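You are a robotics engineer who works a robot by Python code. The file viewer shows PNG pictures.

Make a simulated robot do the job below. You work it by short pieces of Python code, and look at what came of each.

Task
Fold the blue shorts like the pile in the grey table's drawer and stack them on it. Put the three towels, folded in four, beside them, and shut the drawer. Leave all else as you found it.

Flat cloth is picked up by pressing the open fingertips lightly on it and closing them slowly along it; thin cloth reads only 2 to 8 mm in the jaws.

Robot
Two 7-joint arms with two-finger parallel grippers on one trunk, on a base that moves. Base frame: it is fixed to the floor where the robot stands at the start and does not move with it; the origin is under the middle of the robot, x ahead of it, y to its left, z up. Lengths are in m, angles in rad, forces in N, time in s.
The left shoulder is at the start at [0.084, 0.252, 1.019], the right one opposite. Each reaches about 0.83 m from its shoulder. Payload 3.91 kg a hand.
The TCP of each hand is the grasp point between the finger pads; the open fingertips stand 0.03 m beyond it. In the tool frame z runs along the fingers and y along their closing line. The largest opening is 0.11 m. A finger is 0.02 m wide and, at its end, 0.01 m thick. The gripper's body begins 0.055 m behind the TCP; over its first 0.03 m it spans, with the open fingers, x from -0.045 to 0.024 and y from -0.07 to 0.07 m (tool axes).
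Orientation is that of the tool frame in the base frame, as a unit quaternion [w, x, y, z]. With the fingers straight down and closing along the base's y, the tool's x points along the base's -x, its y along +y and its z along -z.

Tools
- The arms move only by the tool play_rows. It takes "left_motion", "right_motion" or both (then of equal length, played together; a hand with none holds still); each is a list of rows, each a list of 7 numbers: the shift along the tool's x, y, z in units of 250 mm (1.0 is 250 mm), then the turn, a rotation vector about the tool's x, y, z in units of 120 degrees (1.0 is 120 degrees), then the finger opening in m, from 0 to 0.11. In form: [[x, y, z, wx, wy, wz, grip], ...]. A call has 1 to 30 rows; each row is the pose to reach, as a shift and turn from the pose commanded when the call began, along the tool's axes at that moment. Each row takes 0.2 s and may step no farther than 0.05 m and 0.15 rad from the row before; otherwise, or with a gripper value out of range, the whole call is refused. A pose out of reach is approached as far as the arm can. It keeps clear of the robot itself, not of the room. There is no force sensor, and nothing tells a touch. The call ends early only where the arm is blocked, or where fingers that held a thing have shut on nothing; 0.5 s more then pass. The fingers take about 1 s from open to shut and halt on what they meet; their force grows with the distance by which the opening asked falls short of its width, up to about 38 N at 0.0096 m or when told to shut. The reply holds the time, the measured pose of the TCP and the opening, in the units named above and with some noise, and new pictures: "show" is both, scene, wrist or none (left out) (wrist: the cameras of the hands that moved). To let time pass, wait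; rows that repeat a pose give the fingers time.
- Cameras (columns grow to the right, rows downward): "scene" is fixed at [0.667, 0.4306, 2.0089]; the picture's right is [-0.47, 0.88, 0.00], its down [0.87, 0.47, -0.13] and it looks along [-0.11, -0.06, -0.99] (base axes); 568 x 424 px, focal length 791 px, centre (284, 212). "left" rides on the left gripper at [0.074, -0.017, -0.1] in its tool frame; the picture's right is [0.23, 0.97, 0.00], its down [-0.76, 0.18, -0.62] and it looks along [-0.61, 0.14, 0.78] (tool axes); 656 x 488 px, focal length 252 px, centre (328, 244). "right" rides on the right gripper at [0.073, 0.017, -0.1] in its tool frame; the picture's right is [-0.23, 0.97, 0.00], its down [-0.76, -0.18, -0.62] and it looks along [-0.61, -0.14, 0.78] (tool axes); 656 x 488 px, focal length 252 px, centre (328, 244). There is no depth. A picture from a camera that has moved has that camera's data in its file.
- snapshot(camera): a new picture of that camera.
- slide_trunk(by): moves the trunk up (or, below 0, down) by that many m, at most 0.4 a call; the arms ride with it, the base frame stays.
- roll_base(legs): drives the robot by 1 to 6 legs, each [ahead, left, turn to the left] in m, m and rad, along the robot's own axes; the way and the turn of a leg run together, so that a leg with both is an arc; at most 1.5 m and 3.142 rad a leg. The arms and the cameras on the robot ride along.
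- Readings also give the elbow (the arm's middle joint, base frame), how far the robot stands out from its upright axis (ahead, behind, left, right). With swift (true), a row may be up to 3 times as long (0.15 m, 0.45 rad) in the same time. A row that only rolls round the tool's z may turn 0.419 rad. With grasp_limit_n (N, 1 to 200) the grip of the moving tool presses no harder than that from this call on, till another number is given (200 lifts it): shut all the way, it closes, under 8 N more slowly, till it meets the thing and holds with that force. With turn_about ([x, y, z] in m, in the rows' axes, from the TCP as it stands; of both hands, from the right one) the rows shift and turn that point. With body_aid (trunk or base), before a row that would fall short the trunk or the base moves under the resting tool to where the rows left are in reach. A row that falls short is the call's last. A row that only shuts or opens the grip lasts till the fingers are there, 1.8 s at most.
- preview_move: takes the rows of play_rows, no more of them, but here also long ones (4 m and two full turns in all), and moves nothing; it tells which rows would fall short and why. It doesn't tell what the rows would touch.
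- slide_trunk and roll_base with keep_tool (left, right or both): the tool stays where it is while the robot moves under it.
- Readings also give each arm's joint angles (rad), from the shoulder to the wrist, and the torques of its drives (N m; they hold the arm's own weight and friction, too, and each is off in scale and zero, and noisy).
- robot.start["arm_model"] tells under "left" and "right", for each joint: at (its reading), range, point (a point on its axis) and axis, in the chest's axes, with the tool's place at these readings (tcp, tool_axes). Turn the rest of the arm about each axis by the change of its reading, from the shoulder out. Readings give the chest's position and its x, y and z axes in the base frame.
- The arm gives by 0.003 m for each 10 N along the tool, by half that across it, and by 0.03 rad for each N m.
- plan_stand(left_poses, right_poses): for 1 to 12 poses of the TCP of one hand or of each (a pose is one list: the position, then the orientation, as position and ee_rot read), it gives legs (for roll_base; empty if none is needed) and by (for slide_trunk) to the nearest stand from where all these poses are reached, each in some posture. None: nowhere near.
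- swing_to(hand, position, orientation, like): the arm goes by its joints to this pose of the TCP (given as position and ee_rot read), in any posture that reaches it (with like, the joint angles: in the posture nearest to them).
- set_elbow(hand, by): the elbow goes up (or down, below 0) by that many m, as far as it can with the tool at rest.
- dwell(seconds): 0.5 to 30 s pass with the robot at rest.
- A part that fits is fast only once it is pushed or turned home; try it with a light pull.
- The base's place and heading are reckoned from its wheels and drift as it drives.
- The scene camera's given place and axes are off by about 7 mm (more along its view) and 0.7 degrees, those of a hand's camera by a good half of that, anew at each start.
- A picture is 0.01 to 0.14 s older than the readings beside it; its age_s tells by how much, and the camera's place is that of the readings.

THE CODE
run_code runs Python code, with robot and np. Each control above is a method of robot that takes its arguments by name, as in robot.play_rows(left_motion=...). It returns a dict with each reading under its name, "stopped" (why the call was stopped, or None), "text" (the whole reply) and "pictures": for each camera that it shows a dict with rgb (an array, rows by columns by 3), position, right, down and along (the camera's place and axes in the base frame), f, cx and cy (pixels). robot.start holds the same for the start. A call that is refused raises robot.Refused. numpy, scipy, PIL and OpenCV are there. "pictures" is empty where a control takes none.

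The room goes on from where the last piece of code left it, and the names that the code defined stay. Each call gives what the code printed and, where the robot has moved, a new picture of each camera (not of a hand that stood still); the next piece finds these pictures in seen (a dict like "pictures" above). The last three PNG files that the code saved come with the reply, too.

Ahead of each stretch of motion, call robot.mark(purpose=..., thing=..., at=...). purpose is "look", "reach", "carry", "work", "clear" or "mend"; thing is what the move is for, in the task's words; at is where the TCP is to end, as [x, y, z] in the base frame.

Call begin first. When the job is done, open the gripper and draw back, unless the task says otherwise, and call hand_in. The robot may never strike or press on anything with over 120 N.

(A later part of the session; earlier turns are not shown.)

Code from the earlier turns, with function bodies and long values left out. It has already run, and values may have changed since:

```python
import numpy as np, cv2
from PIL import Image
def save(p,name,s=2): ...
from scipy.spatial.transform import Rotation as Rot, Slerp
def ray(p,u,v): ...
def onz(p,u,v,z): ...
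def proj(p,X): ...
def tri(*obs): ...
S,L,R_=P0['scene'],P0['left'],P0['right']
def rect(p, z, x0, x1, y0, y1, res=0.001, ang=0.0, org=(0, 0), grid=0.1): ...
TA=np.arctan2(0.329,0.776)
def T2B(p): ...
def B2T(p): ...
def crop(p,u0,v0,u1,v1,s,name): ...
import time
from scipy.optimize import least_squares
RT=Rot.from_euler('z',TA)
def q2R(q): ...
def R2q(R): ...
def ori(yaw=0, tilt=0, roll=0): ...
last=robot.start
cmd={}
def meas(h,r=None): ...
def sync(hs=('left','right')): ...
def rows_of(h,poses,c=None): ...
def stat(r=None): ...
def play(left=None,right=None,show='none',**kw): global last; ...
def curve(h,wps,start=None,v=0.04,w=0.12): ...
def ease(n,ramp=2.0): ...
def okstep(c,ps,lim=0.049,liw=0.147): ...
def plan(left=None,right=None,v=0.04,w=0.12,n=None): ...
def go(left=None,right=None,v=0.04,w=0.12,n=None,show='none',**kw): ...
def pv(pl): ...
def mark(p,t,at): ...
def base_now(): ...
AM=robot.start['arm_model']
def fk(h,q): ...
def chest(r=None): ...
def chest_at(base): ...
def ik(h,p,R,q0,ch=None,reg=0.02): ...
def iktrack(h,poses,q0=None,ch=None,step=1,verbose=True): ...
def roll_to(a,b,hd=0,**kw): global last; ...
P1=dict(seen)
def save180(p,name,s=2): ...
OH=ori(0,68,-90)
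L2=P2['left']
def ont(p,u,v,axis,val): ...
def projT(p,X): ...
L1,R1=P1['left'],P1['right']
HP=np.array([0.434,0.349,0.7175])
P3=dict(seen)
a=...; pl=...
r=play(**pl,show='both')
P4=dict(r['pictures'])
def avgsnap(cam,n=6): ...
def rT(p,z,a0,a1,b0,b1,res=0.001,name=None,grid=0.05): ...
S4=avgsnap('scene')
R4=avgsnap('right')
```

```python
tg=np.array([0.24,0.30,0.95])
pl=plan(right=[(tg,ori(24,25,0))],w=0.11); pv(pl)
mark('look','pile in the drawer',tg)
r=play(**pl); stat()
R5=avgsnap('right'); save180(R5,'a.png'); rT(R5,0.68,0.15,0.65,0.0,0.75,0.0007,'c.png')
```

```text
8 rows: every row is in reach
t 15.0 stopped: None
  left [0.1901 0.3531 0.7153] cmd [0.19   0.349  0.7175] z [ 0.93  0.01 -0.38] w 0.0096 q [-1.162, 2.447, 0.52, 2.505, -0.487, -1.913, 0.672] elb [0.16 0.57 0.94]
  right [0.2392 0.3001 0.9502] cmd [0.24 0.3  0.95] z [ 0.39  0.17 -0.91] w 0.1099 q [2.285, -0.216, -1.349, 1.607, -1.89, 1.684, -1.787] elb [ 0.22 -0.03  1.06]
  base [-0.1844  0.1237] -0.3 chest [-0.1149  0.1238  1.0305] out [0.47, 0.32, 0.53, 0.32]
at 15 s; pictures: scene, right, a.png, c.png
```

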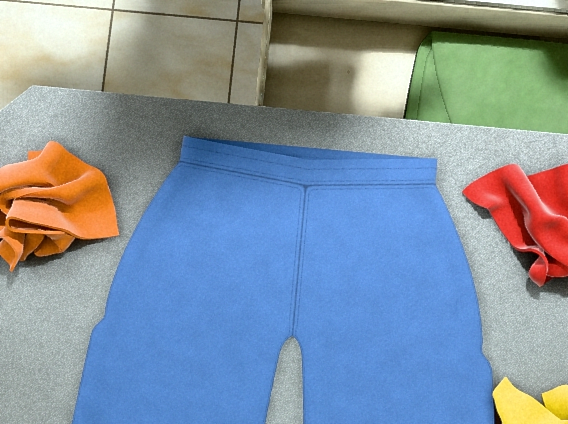

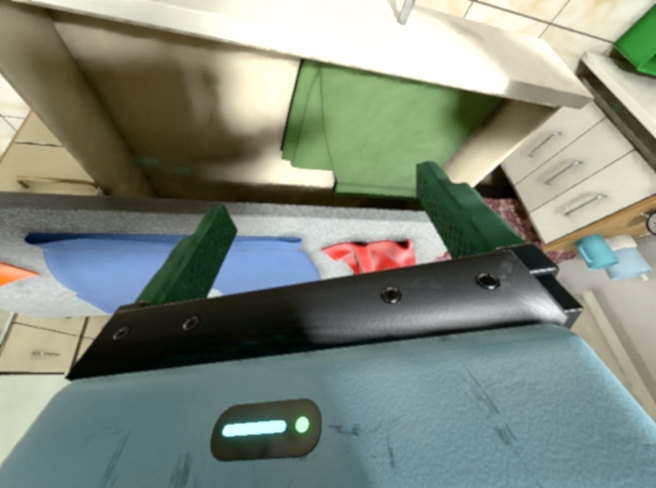

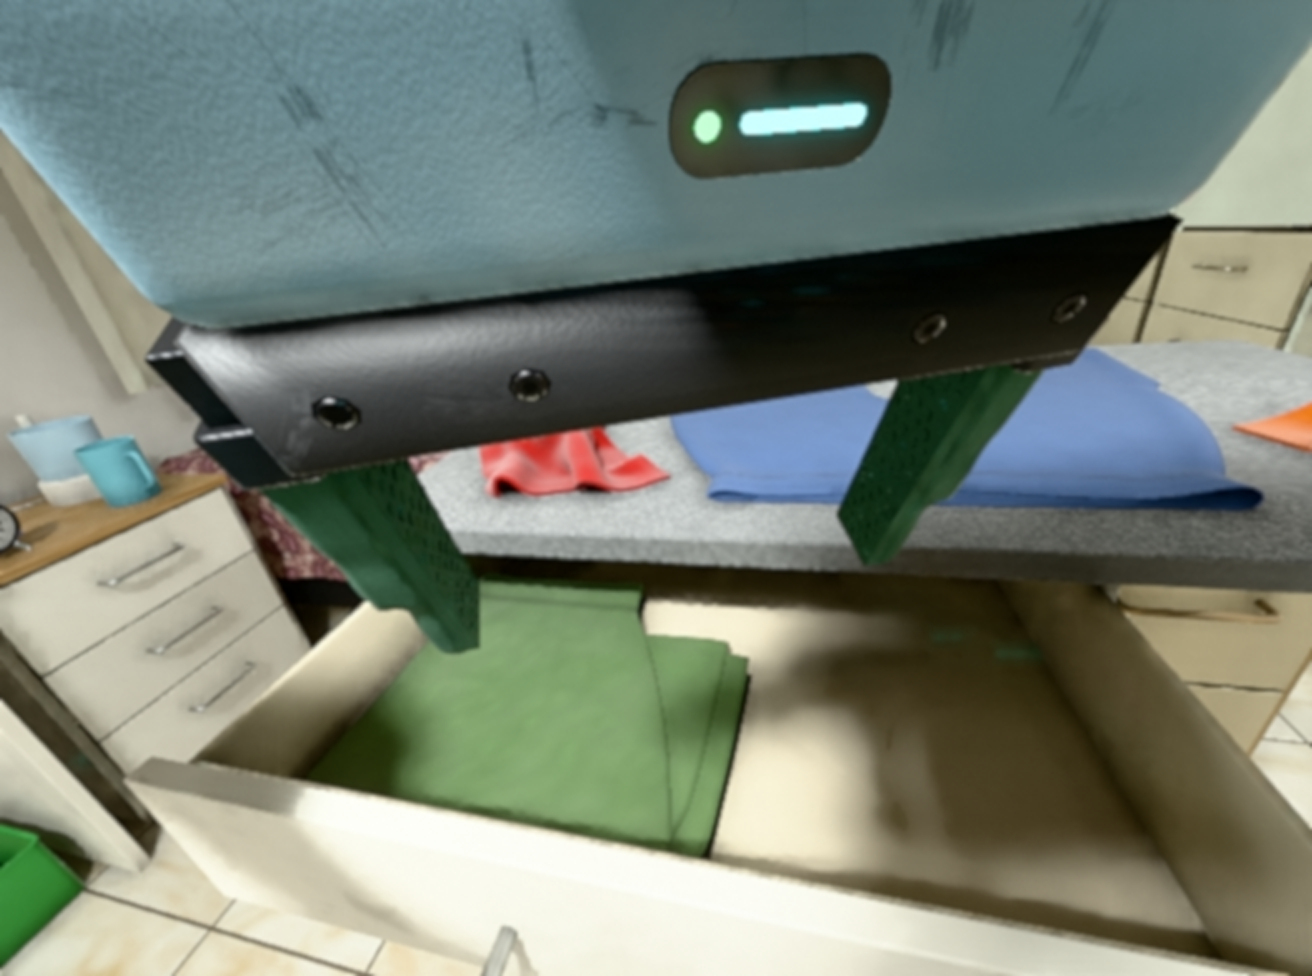

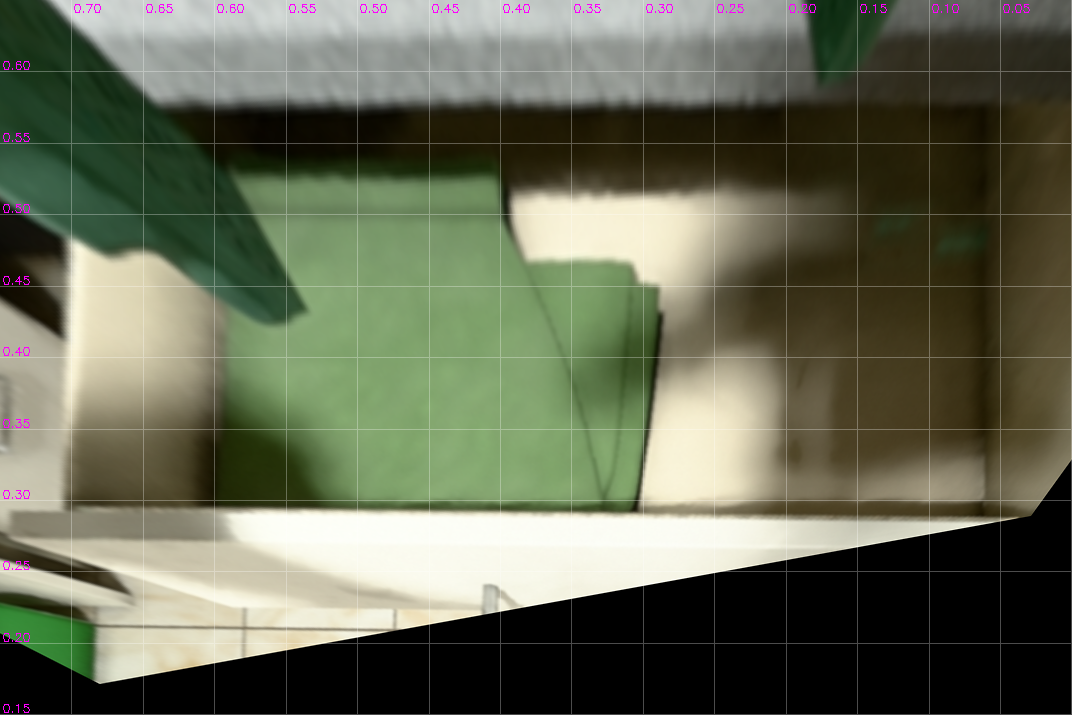

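```python
def triT(*obs):
    X,e=tri(*obs); return B2T(X),e
def u180(u,v,s=2): return 656-(u+0.5)/s, 488-(v+0.5)/s
# hem corners, R4 and R5
print('hem low',triT((R4,*u180(459,490)),(R5,*u180(748,659))))
print('hem up',triT((R4,*u180(441,483)),(R5,*u180(727,643))))
for z in (0.67,0.68,0.69):
    print(z,'waist',ont(R5,*u180(642,585),2,z),'hem',ont(R5,*u180(748,659),2,z),'foldcorner S',ont(S4,380+308/6,10+130/6,2,z),'V R5',ont(R5,*u180(670,840),2,z),'V S',ont(S4,380+312/6,10+225/6,2,z))
print('front top',ont(R5,*u180(150,760),0,0.25),ont(R5,*u180(800,893),0,0.25))
crop(R5,270,40,520,215,5,'a.png')
im=R5['rgb'][40:215,270:520].astype(float); im=np.clip((im/255)**0.6*255,0,255).astype(np.uint8); Image.fromarray(cv2.resize(im[::-1,::-1],None,fx=5,fy=5,interpolation=cv2.INTER_CUBIC)).save('a.png')
rT(R5,0.805,0.4,1.3,-0.5,0.9,0.00125,'c.png',grid=0.1)
```

```text
hem low (array([0.4659, 0.2902, 0.6587]), [0.0027, 0.0027])
hem up (array([0.4753, 0.3093, 0.6665]), [0.0029, 0.0029])
0.67 waist [0.5507 0.4081 0.67  ] hem [0.4588 0.2904 0.67  ] foldcorner S [0.264  0.3477 0.67  ] V R5 [0.3039 0.331  0.67  ] V S [0.2927 0.3508 0.67  ]
0.68 waist [0.5384 0.404  0.68  ] hem [0.4492 0.2898 0.68  ] foldcorner S [0.2679 0.3461 0.68  ] V R5 [0.2988 0.3292 0.68  ] V S [0.2964 0.3492 0.68  ]
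0.69 waist [0.5261 0.4    0.69  ] hem [0.4396 0.2893 0.69  ] foldcorner S [0.2718 0.3445 0.69  ] V R5 [0.2938 0.3275 0.69  ] V S [0.3    0.3476 0.69  ]
front top [0.25   0.6212 0.7644] [0.25   0.2576 0.7536]
at 15 s; pictures: a.png, c.png
```

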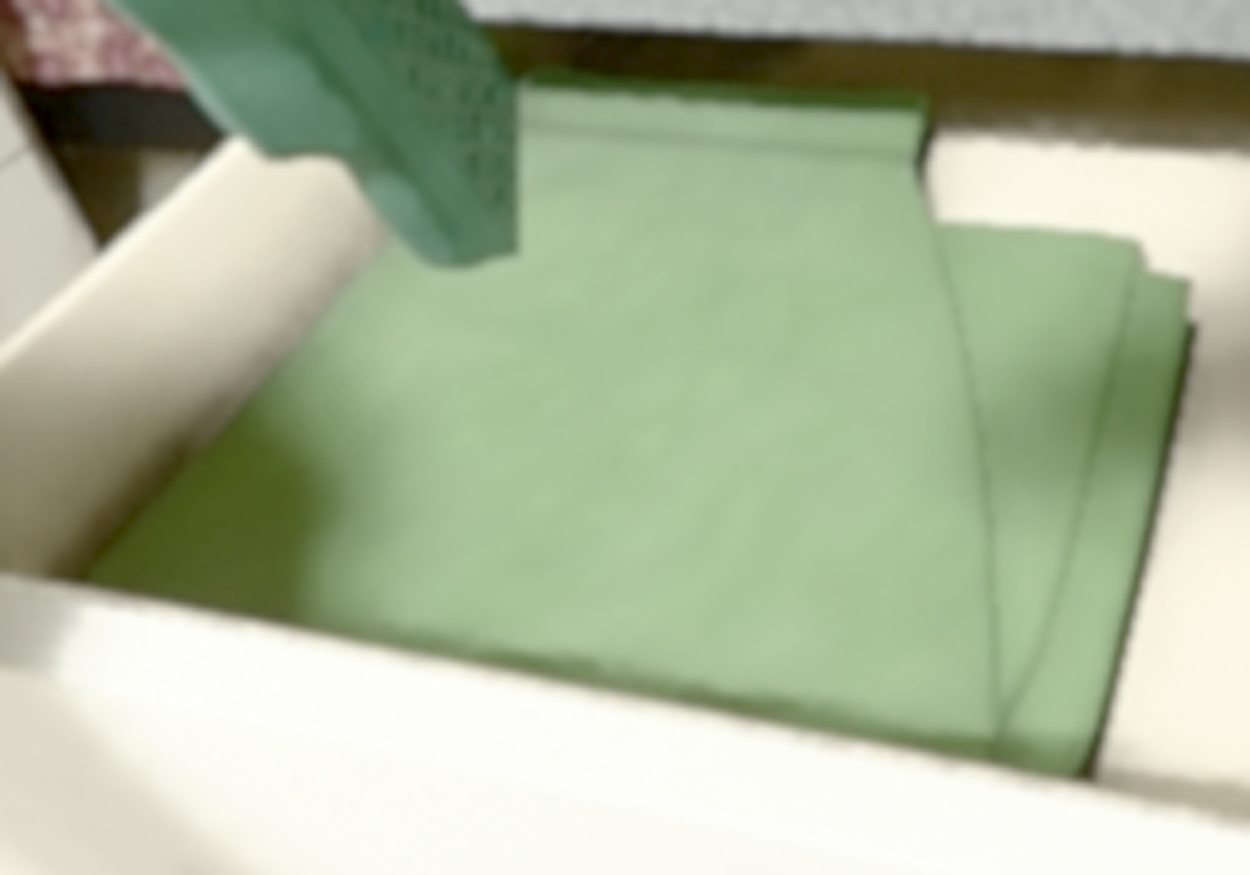

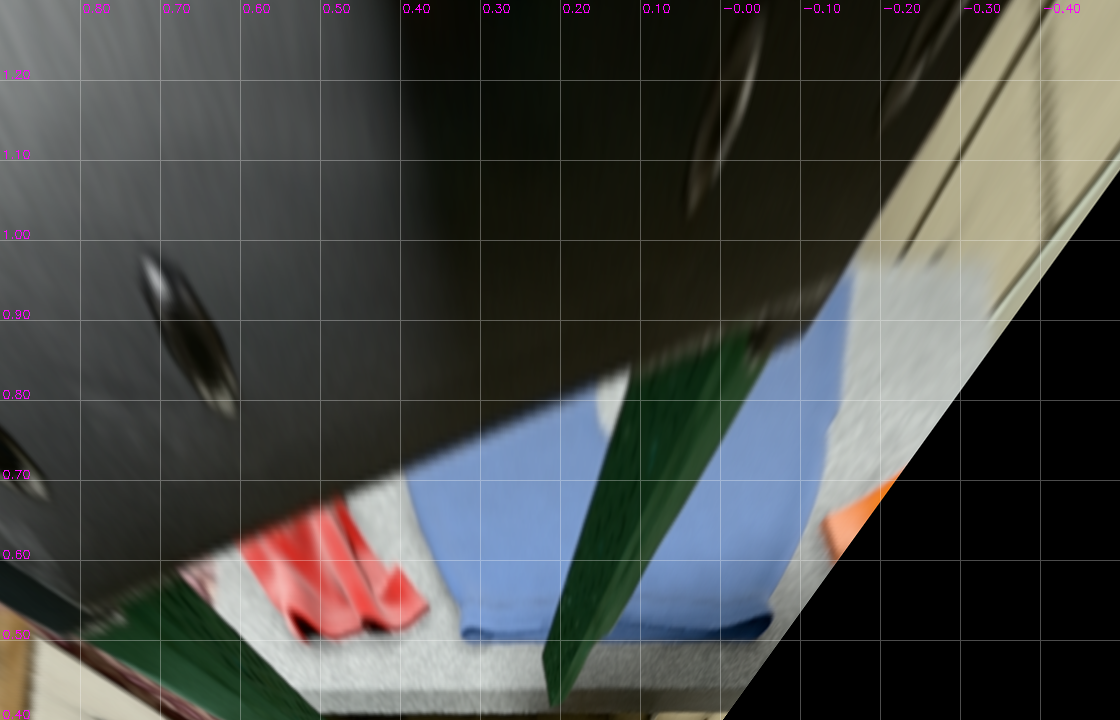

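```python
ims=[rT(p,0.0,-0.4,1.2,-1.0,1.6,0.004,grid=0.2) for p in (P1['scene'],L,L1,R_,R1,R4)]
Image.fromarray(np.vstack([np.hstack(ims[0:2]),np.hstack(ims[2:4]),np.hstack(ims[4:6])])).save('a.png')
```

```text
at 15 s; pictures: a.png
```

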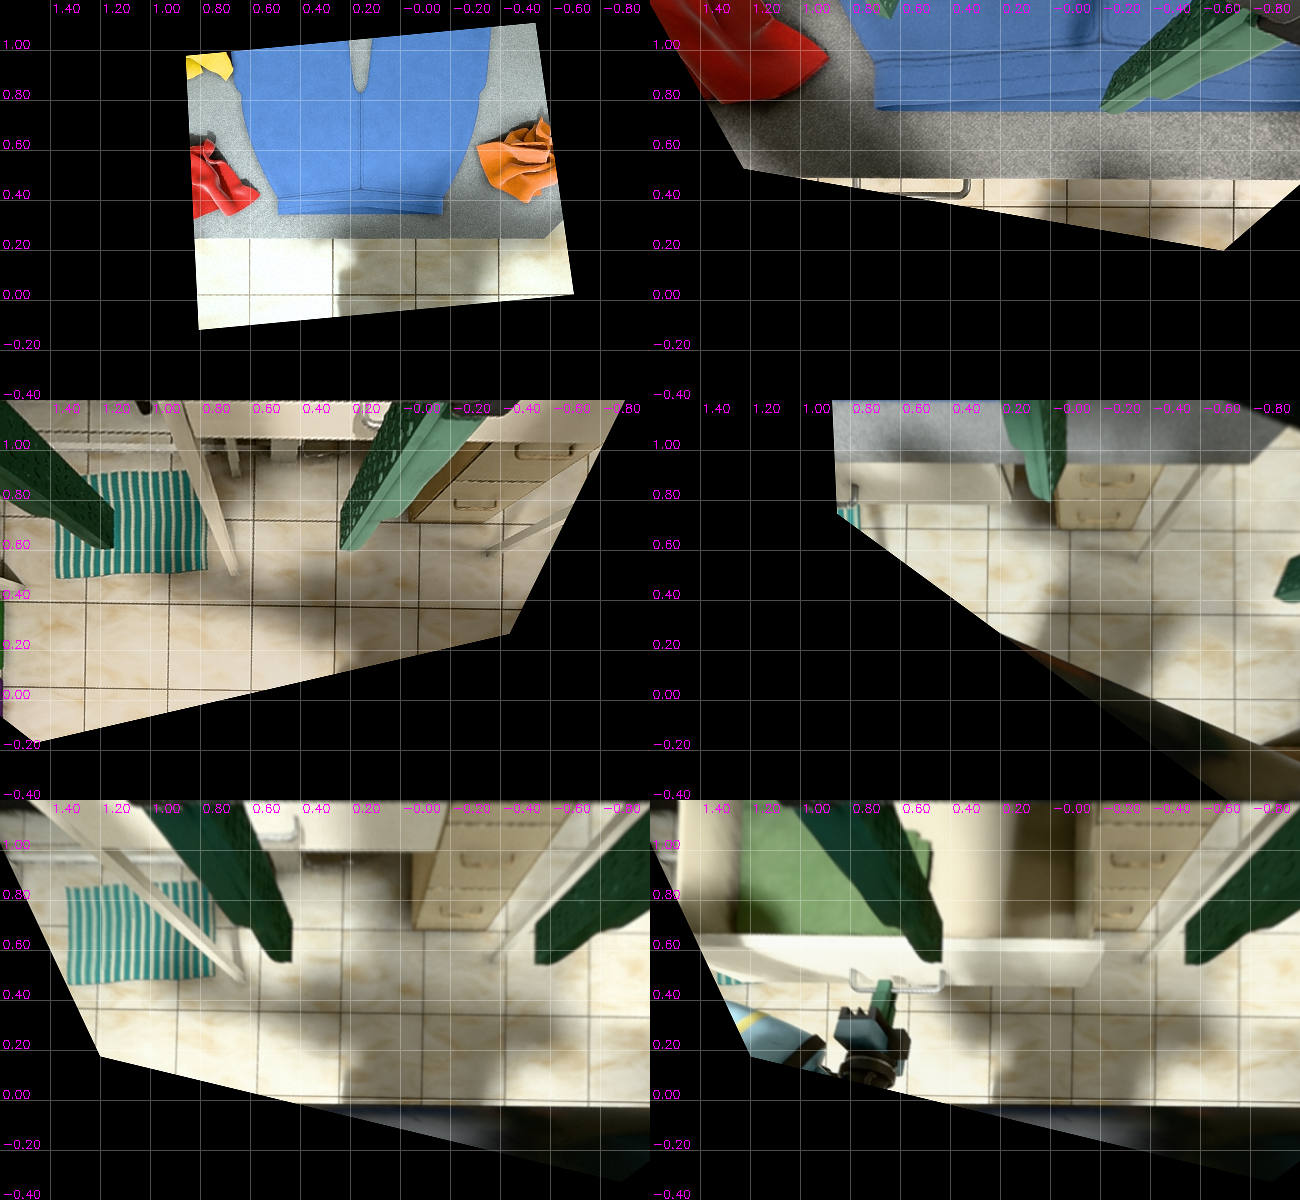

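```python
from scipy.ndimage import map_coordinates, gaussian_filter
views={'S':(avgsnap('scene',1) and P1['scene'],'scene',0),'L0':(L,'left',0),'R0':(R_,'right',0),'L1':(L1,'left',1),'R1':(R1,'right',1),'L2':(L2,'left',1),'L3':(P3['left'],'left',1),'R4':(R4,'right',1),'R5':(R5,'right',1)}
C0=np.array([0.5,0.15,0])
def campose(p):
    return B2T(p['position']), RT.inv().as_matrix()@np.array([p['right'],p['down'],p['along']]).T
def orthon(M):
    U,_,V=np.linalg.svd(M); return U@V
def corr(p,ce,dr,ve=None):
    o,M=campose(p); M=orthon(M)
    o=o+M@ce[3:6]; M=M@Rot.from_rotvec(ce[:3]).as_matrix()
    if ve is not None: o=o+ve[3:6]; M=Rot.from_rotvec(ve[:3]).as_matrix()@M
    Rz=Rot.from_euler('z',dr[2]).as_matrix()
    return Rz@(o-C0)+C0+np.r_[dr[0],dr[1],0], Rz@M
def pj(o,M,p,X):
    Y=(np.atleast_2d(X)-o)@M; return np.c_[p['cx']+p['f']*Y[:,0]/Y[:,2],p['cy']+p['f']*Y[:,1]/Y[:,2]],Y[:,2]
def detect(p,o,M,G,win):
    g=gaussian_filter(p['rgb'].astype(float).mean(2),0.6); rgb=p['rgb'].astype(float); out=[]
    for ax in (0,1):
        for k in range(-4,5):
            for t in np.arange(-0.9,1.3,0.04):
                X=np.zeros((2,3)); X[:,ax]=G[ax]+k*G[2]; X[:,1-ax]=[t,t+0.01]
                fr=((t-G[1-ax])/G[2])%1
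                if min(fr,1-fr)<0.15 or X[0,0]>0.95 or X[0,0]<-0.4: continue
                uv,z=pj(o,M,p,X)
                if z[0]<0.2: continue
                H,W=g.shape
                if not(8<uv[0,0]<W-8 and 8<uv[0,1]<H-8): continue
                d=uv[1]-uv[0]; d/=np.linalg.norm(d); n=np.array([-d[1],d[0]]); s=np.arange(-win-3,win+3.01,0.25)
                pr=np.mean([map_coordinates(g,(uv[0,1]+s*n[1]+j*d[1]-0.5,uv[0,0]+s*n[0]+j*d[0]-0.5),order=1,mode='nearest') for j in (-2,-1,0,1,2)],0)
                c=np.minimum(pr[:-24],pr[24:])-pr[12:-12]; i=np.argmax(c); bg=(pr[i]+pr[i+24])/2
                q=uv[0]+s[i+12]*n; cols=[rgb[int(np.clip(q[1]+j*n[1],0,H-1)),int(np.clip(q[0]+j*n[0],0,W-1))] for j in (-4,4)]
                if c[i]>0.08*bg and abs(pr[i]-pr[i+24])<0.08*bg and bg>70 and all(cc[0]>=cc[2]*0.98 and cc[0]<cc[2]*1.6 and cc[1]<cc[0]*1.08 for cc in cols): out.append((ax,k,q[0],q[1]))
    return np.array(out).reshape(-1,4)
feats={'wl':{'S':(437,159.3),'L0':(459.3,119.2)},'wr':{'S':(184.5,136.5),'L0':(42,195.2)},'seam':{'S':(305.8,187.2),'L0':(259.3,215.2),'R0':(584.3,191.7)},
 'red':{'S':(463.3,191.7),'L0':(498.7,164.7),'R5':u180(668,477)},'crotch':{'S':(292.7,336.3),'R0':(593.7,275.7)},'tcorner':{'S':(32.7,86.2),'R0':(304.3,260.2)},
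 'orange':{'S':(119,235.7),'R5':u180(1237,428)},
 'hem1':{'R4':u180(459,490),'R5':u180(748,659)},'hem2':{'R4':u180(441,483),'R5':u180(727,643)},'V':{'S':(380+312/6,10+225/6),'R5':u180(670,840)}}
# straight edges along b: (name, view, u, v); unknown a,z
edges=[('top','S',32.7,86.2),('top','S',300,110.7),('top','S',567,135),('top','L0',1,121.5),('top','L0',595,0.5),('top','R0',304.3,260.2),('top','R0',655,63),('top','L2',650,20),('top','L2',448,272),('top','R5',*u180(1300,552)),('top','R5',*u180(600,537)),
 ('bar','L0',425,3),('bar','L1',206.2,244.4),('bar','R1',431.2,244.6),('bar','R0',650,16),('bar','L2',374,172),('bar','L2',392,122),('bar','L2',348,245),('bar','L3',355,150)]
G0=np.array([0.355,0.265,0.334])
def BA(lines,x0=None):
    vn=list(views); fn=list(feats); en=sorted({e[0] for e in edges}); ns=max(v[2] for v in views.values())
    def unpack(x):
        i=0; ce={}
        for c in ('scene','left','right'): ce[c]=x[i:i+6]; i+=6
        dr={0:np.zeros(3)}
        for s in range(1,ns+1): dr[s]=x[i:i+3]; i+=3
        ve={}
        for v in vn: ve[v]=x[i:i+6]; i+=6
        G=x[i:i+4]; i+=4
        F={}
        for f in fn: F[f]=x[i:i+3]; i+=3
        E={}
        for e in en: E[e]=x[i:i+2]; i+=2
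        return ce,dr,ve,G,F,E
    def res(x):
        ce,dr,ve,G,F,E=unpack(x); r=[]; PO={v:corr(views[v][0],ce[views[v][1]],dr[views[v][2]],ve[v]) for v in vn}
        r+=[ce['scene'][:3]/0.01,ce['scene'][3:]/np.array([0.006,0.006,0.012])]
        for c in ('left','right'): r+=[ce[c][:3]/0.008,ce[c][3:]/0.004]
        for s in range(1,ns+1): r.append(dr[s]/np.array([0.015,0.015,0.02]))
        for v in vn: k=0.05 if views[v][1]=='scene' else 1; r+=[ve[v][:3]/(0.003*k),ve[v][3:]/(0.002*k)]
        Rg=Rot.from_euler('z',G[3]).as_matrix()
        def linres(v,A,B,uv,sg):
            o,M=PO[v]; p=views[v][0]; N=np.cross(A-o,B-o)@M; return (N[:,0]*(uv[:,0]-p['cx'])+N[:,1]*(uv[:,1]-p['cy'])+N[:,2]*p['f'])/np.hypot(N[:,0],N[:,1])/sg
        rob=[]
        for v,Ls in lines.items():
            if len(Ls)==0: continue
            A=np.zeros((len(Ls),3)); ax=Ls[:,0].astype(int); A[np.arange(len(Ls)),ax]=G[ax]+Ls[:,1]*G[2]; B=A.copy(); B[np.arange(len(Ls)),1-ax]+=1
            rob.append(linres(v,A@Rg.T,B@Rg.T,Ls[:,2:],0.7))
        for f in fn:
            for v,uv in feats[f].items(): rob.append((pj(*PO[v],views[v][0],F[f])[0][0]-uv)/1.0)
        for e,v,u,w in edges:
            A=np.array([[E[e][0],0,E[e][1]]]); rob.append(linres(v,A@Rg.T,(A+[0,1,0])@Rg.T,np.array([[u,w]]),1.0))
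        rob=np.concatenate(rob); rob=np.sign(rob)*np.sqrt(2*np.log1p(rob**2/2))
        return np.r_[np.concatenate(r),rob]
    x=np.r_[np.zeros(18+3*ns+6*len(vn)),G0,0,np.concatenate([triT(*[(views[v][0],*uv) for v,uv in feats[f].items()])[0] for f in fn]),np.concatenate([{'top':[0.465,0.8],'bar':[0.447,0.712]}.get(e,[1.0,0.8]) for e in en])] if x0 is None else x0
    s=least_squares(res,x,x_scale=0.01,max_nfev=40); return s,unpack(s.x)
FL=['S','L0','R0','L1','R1']
lines={v:detect(views[v][0],*corr(views[v][0],np.zeros(6),np.zeros(3)),G0,7) for v in FL}
s,(CE,DRS,VE,G,F,E)=BA(lines)
lines={v:detect(views[v][0],*corr(views[v][0],CE[views[v][1]],DRS[views[v][2]],VE[v]),G,2.5) for v in FL}
s,(CE,DRS,VE,G,F,E)=BA(lines,s.x)
print({v:len(l) for v,l in lines.items()},s.cost,len(s.fun))
for c in CE: print(c,np.degrees(CE[c][:3]),CE[c][3:])
print(DRS,G); print(F); print(E); print({v:VE[v].round(4) for v in VE})
```

```text
{'S': 36, 'L0': 27, 'R0': 91, 'L1': 102, 'R1': 127} 168.85510163748515 521
scene [-0.4286 -0.3199  0.3097] [ 0.0027 -0.0047 -0.0059]
left [ 0.5448 -0.0538  0.1579] [-0.0052 -0.0007  0.0027]
right [-0.3363  0.5582  0.0738] [ 0.0036  0.0028 -0.0027]
{0: array([0., 0., 0.]), 1: array([0.0054, 0.0097, 0.0066])} [ 0.3668  0.2673  0.3322 -0.0064]
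{'wl': array([0.5259, 0.3471, 0.8023]), 'wr': array([ 0.5243, -0.0472,  0.8125]), 'seam': array([0.5881, 0.148 , 0.8014]), 'red': array([0.5739, 0.3913, 0.7991]), 'crotch': array([0.8166, 0.1493, 0.8001]), 'tcorner': array([ 0.459 , -0.3035,  0.7789]), 'orange': array([ 0.6881, -0.1334,  0.7972]), 'hem1': array([0.4765, 0.3091, 0.661 ]), 'hem2': array([0.4877, 0.329 , 0.6672]), 'V': array([0.3038, 0.3458, 0.681 ])}
{'bar': array([0.4415, 0.7082]), 'top': array([0.4634, 0.7935])}
{'S': array([-0., -0., -0., -0.,  0.,  0.]), 'L0': array([-0.0004,  0.0001,  0.0011,  0.0008, -0.0004, -0.0002]), 'R0': array([ 0.0003,  0.0002, -0.0007, -0.0003, -0.    ,  0.0009]), 'L1': array([ 0.0004,  0.0016, -0.0017, -0.0003, -0.0005, -0.0002]), 'R1': array([ 0.0003, -0.001 ,  0.0024,  0.0011,  0.0002, -0.0002]), 'L2': array([-0.0004, -0.0003, -0.0001,  0.0004, -0.    ,  0.0009]), 'L3': array([ 0.0001,  0.0004, -0.    , -0.0003,  0.    , -0.0016]), 'R4': array([ 0.0001, -0.0002,  0.    ,  0.0001,  0.    ,  0.0001]), 'R5': array([ 0.0008,  0.0002, -0.0008, -0.0008,  0.0005, -0.0001])}
at 15 s; pictures: none, as the robot has not moved
```

```python
DR=DRS[1].copy()
def O2W(p): return Rot.from_euler('z',DR[2]).apply(np.array(p)-C0)+C0+np.r_[DR[:2],0]
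def W2O(p): return Rot.from_euler('z',-DR[2]).apply(np.array(p)-C0-np.r_[DR[:2],0])+C0
def meas(h,r=None):
    r=r or last; return O2W(B2T(r[h+'_position'])), Rot.from_euler('z',DR[2])*RT.inv()*q2R(r[h+'_ee_rot'])
def chest(r=None):
    r=r or last; return O2W(B2T(r['chest position'])), Rot.from_euler('z',DR[2]-TA).as_matrix()@np.array(r['chest axes']).T
def base_now():
    x,y,hd=last['robot x, y, heading']; return np.r_[O2W(B2T([x,y,0]))[:2],hd-TA+DR[2]]
def mark(p,t,at): robot.mark(purpose=p,thing=t,at=[float(x) for x in T2B(W2O(at))])
def stat(r=None):
    r=r or last
    print('t',r['clock'],'stopped:',r['stopped'])
    for h in ('left','right'):
        p,R=meas(h,r); print(' ',h,p,'cmd',cmd[h][0],'z',R.as_matrix()[:,2].round(2),'w',r[h+'_gripper_width'],'q',r[h+'_joint angles'],'elb',O2W(B2T(r[h+'_elbow'])).round(2))
    b=base_now(); print('  base',b[:2],round(np.degrees(b[2]),1),'chest',chest(r)[0],'out',r['stands out'])
for h in cmd: cmd[h]=(O2W(cmd[h][0]),Rot.from_euler('z',DR[2])*cmd[h][1])
def set_drift(new):
    global DR
    old={h:(W2O(cmd[h][0]),Rot.from_euler('z',-DR[2])*cmd[h][1]) for h in cmd}; DR=np.array(new,float)
    for h in cmd: cmd[h]=(O2W(old[h][0]),Rot.from_euler('z',DR[2])*old[h][1])
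def fix(p,cam,dr=None):
    o,M=corr(p,CE[cam],np.zeros(3) if cam=='scene' else (DR if dr is None else dr)); q=dict(p); M=RT.as_matrix()@M
    q.update(position=T2B(o),right=M[:,0],down=M[:,1],along=M[:,2],raw=p,cam=cam); return q
def snap(cam,n=3): return fix(avgsnap(cam,n),cam)
Z0=np.zeros(3)
ims=[rT(p,0.80,0.4,1.15,-0.45,0.85,0.0012,grid=0.1) for p in (fix(S4,'scene'),fix(R_,'right',Z0),fix(L,'left',Z0),fix(R5,'right'))]
Image.fromarray(np.vstack(ims[:2])).save('a.png'); Image.fromarray(np.vstack(ims[2:])).save('b.png')
Image.fromarray(np.vstack([rT(fix(S4,'scene'),0.68,0.2,0.6,0.0,0.75,0.0007),rT(fix(R5,'right'),0.68,0.2,0.6,0.0,0.75,0.0007)])).save('c.png'); stat()
```

```text
t 15.0 stopped: None
  left [0.1942 0.3608 0.7153] cmd [0.1941 0.3567 0.7175] z [ 0.93  0.02 -0.38] w 0.0096 q [-1.162, 2.447, 0.52, 2.505, -0.487, -1.913, 0.672] elb [0.16 0.58 0.94]
  right [0.2437 0.3081 0.9502] cmd [0.2445 0.308  0.95  ] z [ 0.39  0.17 -0.91] w 0.1099 q [2.285, -0.216, -1.349, 1.607, -1.89, 1.684, -1.787] elb [ 0.22 -0.02  1.06]
  base [-0.1788  0.1289] 0.0 chest [-0.1093  0.1294  1.0305] out [0.47, 0.32, 0.53, 0.32]
at 15 s; pictures: a.png, b.png, c.png
```

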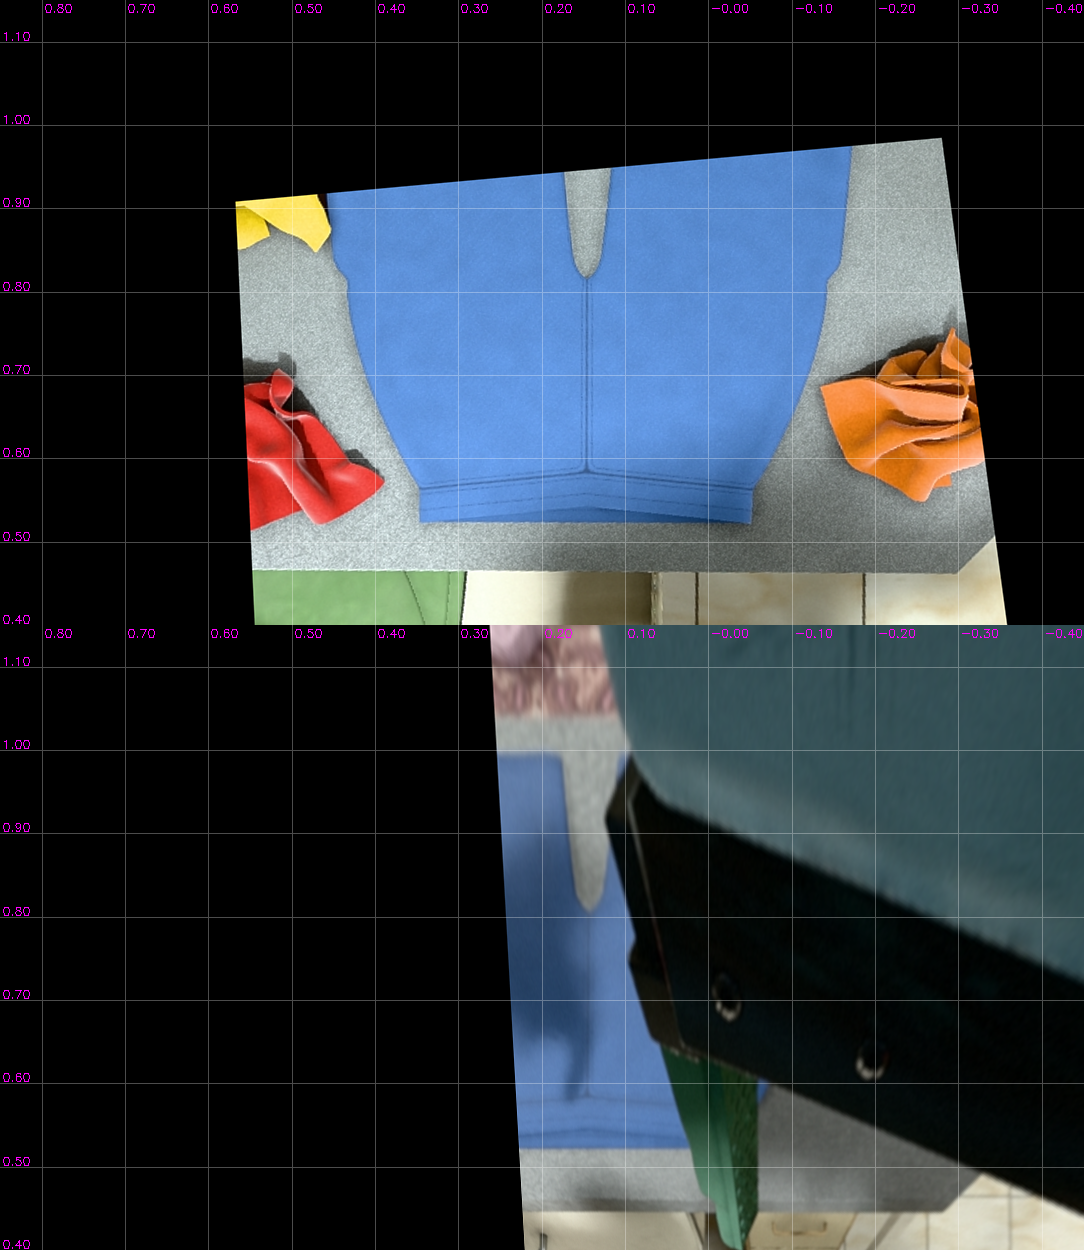

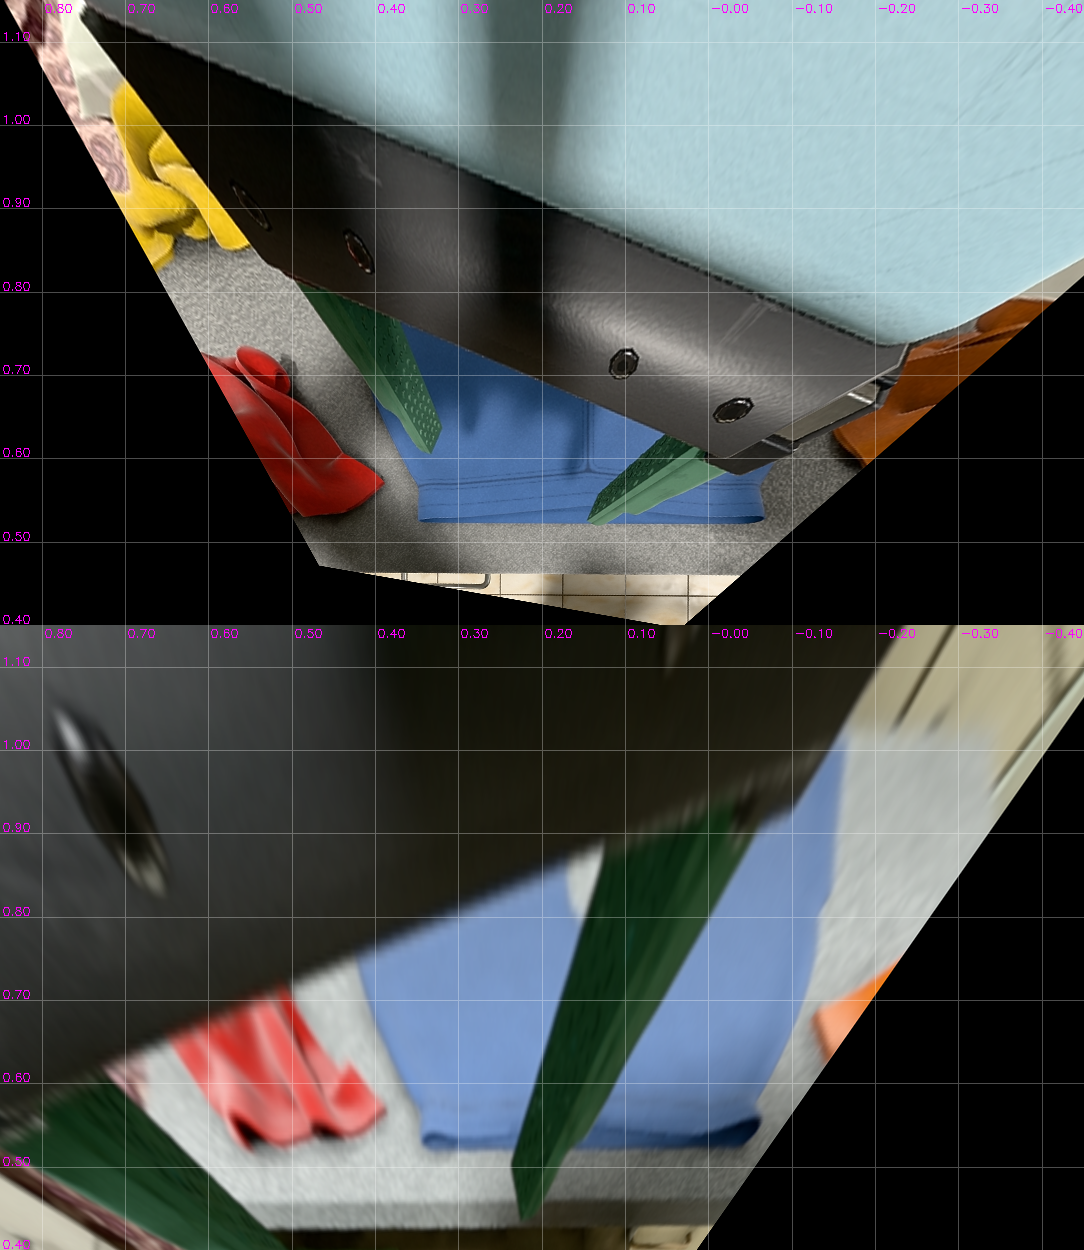

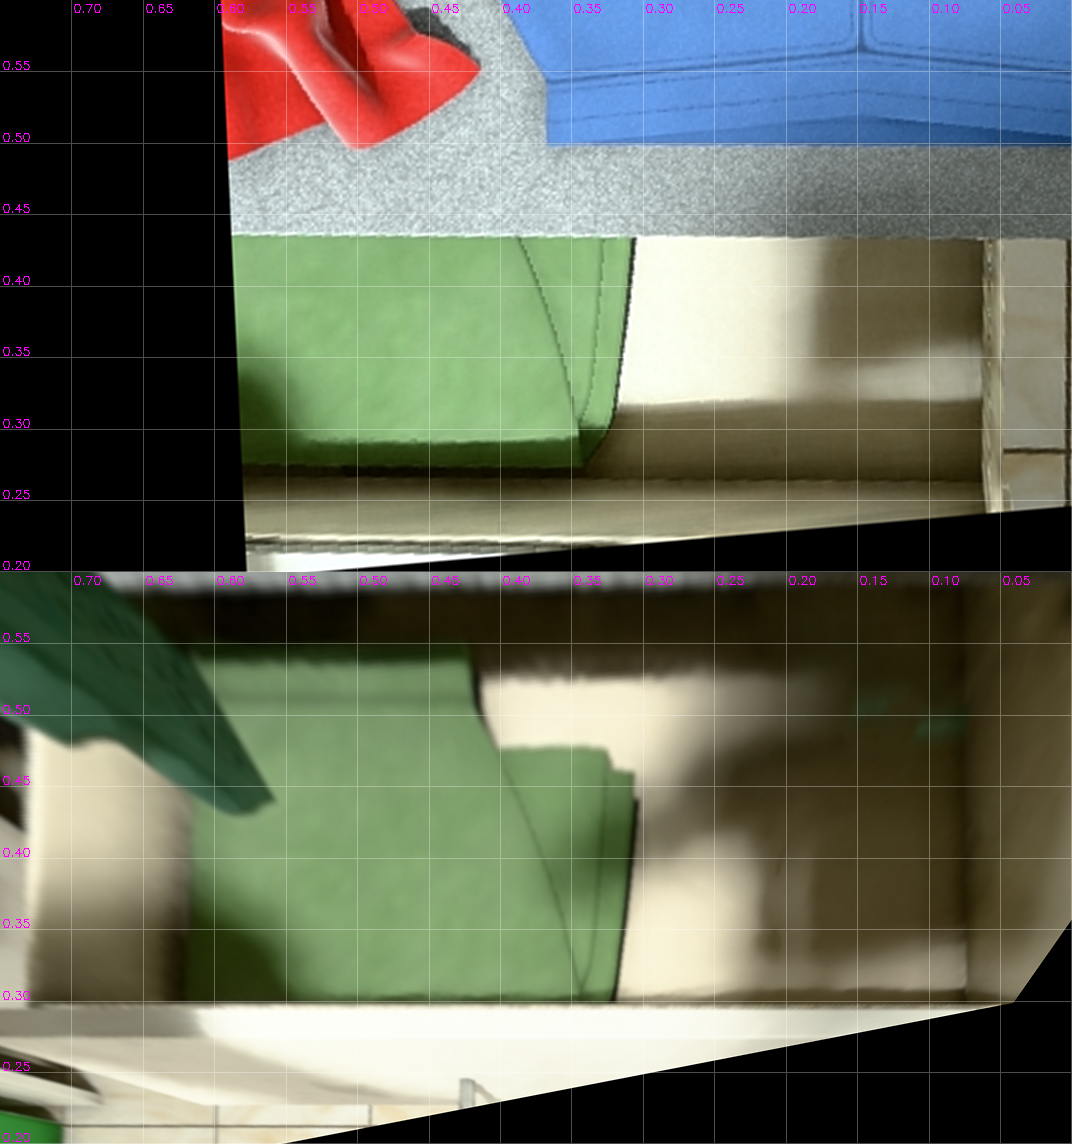

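```python
def segd(p,q,r,s):
    d1=q-p; d2=s-r; w=p-r; a=d1@d1; e=d2@d2; f=d2@w; c=d1@w; b=d1@d2; den=a*e-b*b
    t=np.clip((b*f-c*e)/den,0,1) if den>1e-9 else 0.0; u=(b*t+f)/e
    if u<0: u=0; t=np.clip(-c/a,0,1)
    elif u>1: u=1; t=np.clip((b-c)/a,0,1)
    return np.linalg.norm(p+d1*t-r-d2*u)
_AX={h:[np.array(a)/np.linalg.norm(a) for a in AM[h]['axis']] for h in AM}
_K={h:[np.array([[0,-a[2],a[1]],[a[2],0,-a[0]],[-a[1],a[0],0]]) for a in _AX[h]] for h in AM}
_K2={h:[k@k for k in _K[h]] for h in AM}; _PT={h:np.array(AM[h]['point']) for h in AM}; I3=np.eye(3)
def fk(h,q):
    m=AM[h]; R=I3; t=np.zeros(3); pts=[]
    for i in range(7):
        pt=_PT[h][i]; pts.append(R@pt+t); d=q[i]-m['at'][i]
        Ri=I3+np.sin(d)*_K[h][i]+(1-np.cos(d))*_K2[h][i]; t=t+R@(pt-Ri@pt); R=R@Ri
    return R@np.array(m['tcp'])+t, R@np.array(m['tool_axes']).T, pts
def caps(p,R,pts): return [(pts[1],pts[3],0.06),(pts[3],pts[5],0.055),(pts[5],p-0.07*R[:,2],0.065)]
def boxd(x):
    d=np.abs(x-np.array([0,0,-0.12]))-np.array([0.13,0.17,0.21]); return np.linalg.norm(np.maximum(d,0))+min(d.max(),0)
def clear(A,B):
    c=[segd(a[0],a[1],b[0],b[1])-a[2]-b[2] for a in A for b in B]
    for arm in (A,B):
        for a in arm[1:]: c+= [boxd(a[0]+(a[1]-a[0])*t)-a[2] for t in (0,0.5,1)]
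    return np.array(c)
CP0=np.array([0.0675,0,1.0305]); CR0=np.array(robot.start['chest axes']).T
def chest_for(st):
    Rz=Rot.from_euler('z',st[2]).as_matrix(); return np.r_[st[0],st[1],0]+Rz@CP0,Rz@CR0
QL=np.array([0.9,1.2,0.2,1.6,1.6,-1.3,0.3]); QR=np.array(robot.start['right_joint angles'])
def pair(st,tl,tr,ql,qr,wo=1.0,marg=0.03):
    cp,cR=chest_for(st); rg=np.array(AM['left']['range']); q0=np.r_[ql,qr]
    def f(x,det=False):
        r=[];C=[];D=[]
        for h,q,(p,R) in (('left',x[:7],tl),('right',x[7:],tr)):
            pp,RR,pts=fk(h,q); C.append(caps(pp,RR,pts)); e=Rot.from_matrix(R.as_matrix().T@cR@RR).as_rotvec(); ep=cp+cR@pp-p
            r+=[ep*30,e*wo,[max(0,0.35-q[3])*3]]; D+=[round(np.linalg.norm(ep),3),np.degrees(e).round(0)]
        c=clear(*C); r+=[np.maximum(0,marg-c)*15,0.02*(x-q0)]
        return (D,round(c.min(),3)) if det else np.concatenate(r)
    lo=np.r_[rg[:,0],rg[:,0]]+0.05; hi=np.r_[rg[:,1],rg[:,1]]-0.05
    s=least_squares(f,np.clip(q0,lo+1e-3,hi-1e-3),bounds=(lo,hi),max_nfev=25); return s.x[:7],s.x[7:],s.cost,f(s.x,True)
def lean(deg): return Rot.from_euler('x',deg,degrees=True)   # >0: fingers point to the left, wrist to the right
QL=np.array(robot.start['left_joint angles']); QR=np.array([0.44,1.805,-0.372,2.089,-1.864,-1.623,-0.592])
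print(fk('left',QL)[0],fk('right',QR)[0],fk('right',QL)[0],fk('right',QR)[1].round(2),fk('right',QL)[1].round(2))
```

```text
[0.3246 0.4274 0.1114] [ 0.2677 -0.3955  0.2328] [ 0.3248 -0.4274  0.1116] [[-0.96 -0.19 -0.22]
 [ 0.08 -0.89  0.44]
 [-0.28  0.4   0.87]] [[-0.82  0.    0.58]
 [ 0.    1.   -0.  ]
 [-0.58 -0.   -0.82]]
at 15 s; pictures: none, as the robot has not moved
```

```python
QR=QL.copy()
def foldposes(far,s,fa=0.95,na=0.57,tiltf=25):
    # s 0..1
    pf=np.array([fa,0.148+0.30*np.cos(np.pi*s),0.83+0.16*np.sin(np.pi*s)]); pn=np.array([na,0.148+0.19*np.cos(np.pi*s),0.83+0.11*np.sin(np.pi*s)])
    F=(pf,lean(35*s)*ori(0,tiltf,0)); N=(pn,lean(35*s)*ori(0,0,0))
    return (F,N) if far=='left' else (N,F)
t0=time.time()
for far,sts in (('left',[(0.2,0.15,-25),(0.22,0.1,-15),(0.15,0.2,-35),(0.25,0.1,0),(0.25,0.25,0),(0.2,-0.05,-20)]),('right',[(0.2,0.15,25),(0.22,0.25,15),(0.15,0.15,35),(0.25,0.25,0),(0.25,0.05,0),(0.2,0.3,25)])):
    for st in sts:
        ql,qr=QL,QR; out=[]
        for s_ in (0,0.5,1):
            ql,qr,c,d=pair((st[0],st[1],np.radians(st[2])),*foldposes(far,s_),ql,qr); out.append('%.2f %s'%(c,d))
        print(far,st,' | '.join(out).replace('array','').replace('np.float64',''))
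print(time.time()-t0)
```

```text
left (0.2, 0.15, -25) 34.64 ([(0.0), ([-1., -3., -0.]), (0.273), ([-78., -20.,  -1.])], (0.084)) | 3.78 ([(0.002), ([ 18., -14.,  -0.]), (0.082), ([-64., -24.,  -2.])], (0.083)) | 5.91 ([(0.101), ([ 80., -46.,   1.]), (0.001), ([ -5., -12.,   0.])], (0.149))
left (0.22, 0.1, -15) 32.53 ([(0.001), ([ -0., -13.,  -1.]), (0.265), ([-80., -10.,  -3.])], (0.093)) | 2.66 ([(0.002), ([ 17., -13.,  -0.]), (0.064), ([-69., -11.,   0.])], (0.076)) | 10.62 ([(0.143), ([ 79., -49.,   4.]), (0.001), ([-17.,  -0.,  -4.])], (0.143))
left (0.15, 0.2, -35) 41.15 ([(0.001), ([ 4., -7., -0.]), (0.299), ([-74., -33.,   2.])], (0.087)) | 7.84 ([(0.002), ([ 23., -15.,   2.]), (0.124), ([-60., -41.,  -1.])], (0.106)) | 3.84 ([(0.072), ([ 76., -47.,   0.]), (0.011), ([-17., -36.,   0.])], (0.177))
left (0.25, 0.1, 0) 15.53 ([(0.001), ([ 1., -7., -0.]), (0.18), ([-79.,   8.,  -1.])], (0.113)) | 0.98 ([(0.015), ([ 48., -42.,  -0.]), (0.007), ([-38.,   5.,  -0.])], (0.041)) | 33.71 ([(0.268), ([ 79., -55.,   5.]), (0.001), ([-4.,  9., -1.])], (0.097))
left (0.25, 0.25, 0) 1.42 ([(0.001), ([ 6., -6., -0.]), (0.034), ([-75.,   7.,  -0.])], (0.113)) | 7.83 ([(0.122), ([ 70., -50.,   5.]), (0.001), ([-12.,  10.,  -5.])], (0.047)) | 74.50 ([(0.403), ([ 83., -55.,   6.]), (0.0), ([-1.,  4.,  0.])], (0.166))
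left (0.2, -0.05, -20) 88.10 ([(0.003), ([  1., -19.,  -0.]), (0.44), ([-82., -10.,   3.])], (0.068)) | 27.81 ([(0.003), ([ 33., -40.,   7.]), (0.243), ([-70., -15.,  -1.])], (0.057)) | 3.02 ([(0.001), ([ 10., -12.,  -0.]), (0.077), ([-40., -17.,  -0.])], (0.125))
right (0.2, 0.15, 25) 5.34 ([(0.005), ([ 48., -19.,   7.]), (0.097), ([-66., -18.,  -0.])], (0.158)) | 4.83 ([(0.086), ([ 93., -36.,   5.]), (0.0), ([-5., -4., -0.])], (0.081)) | 36.42 ([(0.277), ([104., -37.,   3.]), (0.0), ([10., -4.,  1.])], (0.077))
right (0.22, 0.25, 15) 4.98 ([(0.002), ([ 28., -12.,   5.]), (0.096), ([-65., -19.,  -0.])], (0.065)) | 0.04 ([(0.002), ([15.,  1.,  0.]), (0.0), ([-0.,  0., -0.])], (0.027)) | 1.54 ([(0.017), ([96., -7., -0.]), (0.0), ([ 1., -0.,  0.])], (0.057))
right (0.15, 0.15, 35) 2.36 ([(0.039), ([ 57., -48.,   1.]), (0.028), ([-51., -20.,  -1.])], (0.172)) | 14.35 ([(0.168), ([ 85., -57.,   0.]), (0.0), ([-4., -3., -0.])], (0.086)) | 55.82 ([(0.346), ([ 99., -53.,  -0.]), (0.001), ([13., -6.,  2.])], (0.072))
right (0.25, 0.25, 0) 23.38 ([(0.004), ([64., -1., 16.]), (0.221), ([-66., -21.,   1.])], (0.114)) | 0.09 ([(0.0), ([0., 0., 0.]), (0.003), ([-18., -15.,  -0.])], (0.032)) | 0.63 ([(0.007), ([62., 10., -0.]), (0.0), ([ 0., -0.,  0.])], (0.064))
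right (0.25, 0.05, 0) 72.55 ([(0.003), ([27., 12.,  3.]), (0.399), ([-71., -21.,   0.])], (0.163)) | 7.00 ([(0.003), ([35., -0.,  7.]), (0.118), ([-56., -26.,   0.])], (0.034)) | 2.33 ([(0.042), ([100.,   9.,   0.]), (0.0), ([-2., -0., -0.])], (0.094))
right (0.2, 0.3, 25) 3.01 ([(0.066), ([ 72., -27.,  -0.]), (0.005), ([-30., -11.,   0.])], (0.133)) | 24.73 ([(0.227), ([100., -28.,   2.]), (0.0), ([-8.,  1., -4.])], (0.053)) | 81.27 ([(0.42), ([110., -29.,  -1.]), (0.001), ([ 14., -13.,   2.])], (0.055))
5.038961410522461
at 15 s; pictures: none, as the robot has not moved
```

```python
st=(0.25,0.25,0); tl,tr=foldposes('left',1)
ql,qr,c,d=pair(st,tl,tr,QL,QR); print(tl[0],tr[0],ql,qr,c,d)
cp,cR=chest_for(st); p,Rm,pts=fk('left',ql); print(cp+cR@p,[ (cp+cR@x).round(2) for x in pts])
```

```text
[ 0.95  -0.152  0.83 ] [ 0.57  -0.042  0.83 ] [-1.1019  2.5156  1.4369  1.8829  2.6316  0.0919 -0.7434] [ 0.2827  1.4426  0.2202  2.2807  2.1073 -1.3232  0.5031] 74.61744601391123 ([np.float64(0.403), array([ 90., -49.,  -4.]), np.float64(0.001), array([-6., 11., -1.])], np.float64(0.177))
[0.8027 0.2173 0.8938] [array([0.33, 0.43, 1.02]), array([0.33, 0.5 , 1.02]), array([0.41, 0.56, 1.01]), array([0.62, 0.67, 0.98]), array([0.67, 0.59, 0.95]), array([0.73, 0.39, 0.92]), array([0.75, 0.34, 0.91])]
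at 15 s; pictures: none, as the robot has not moved
```

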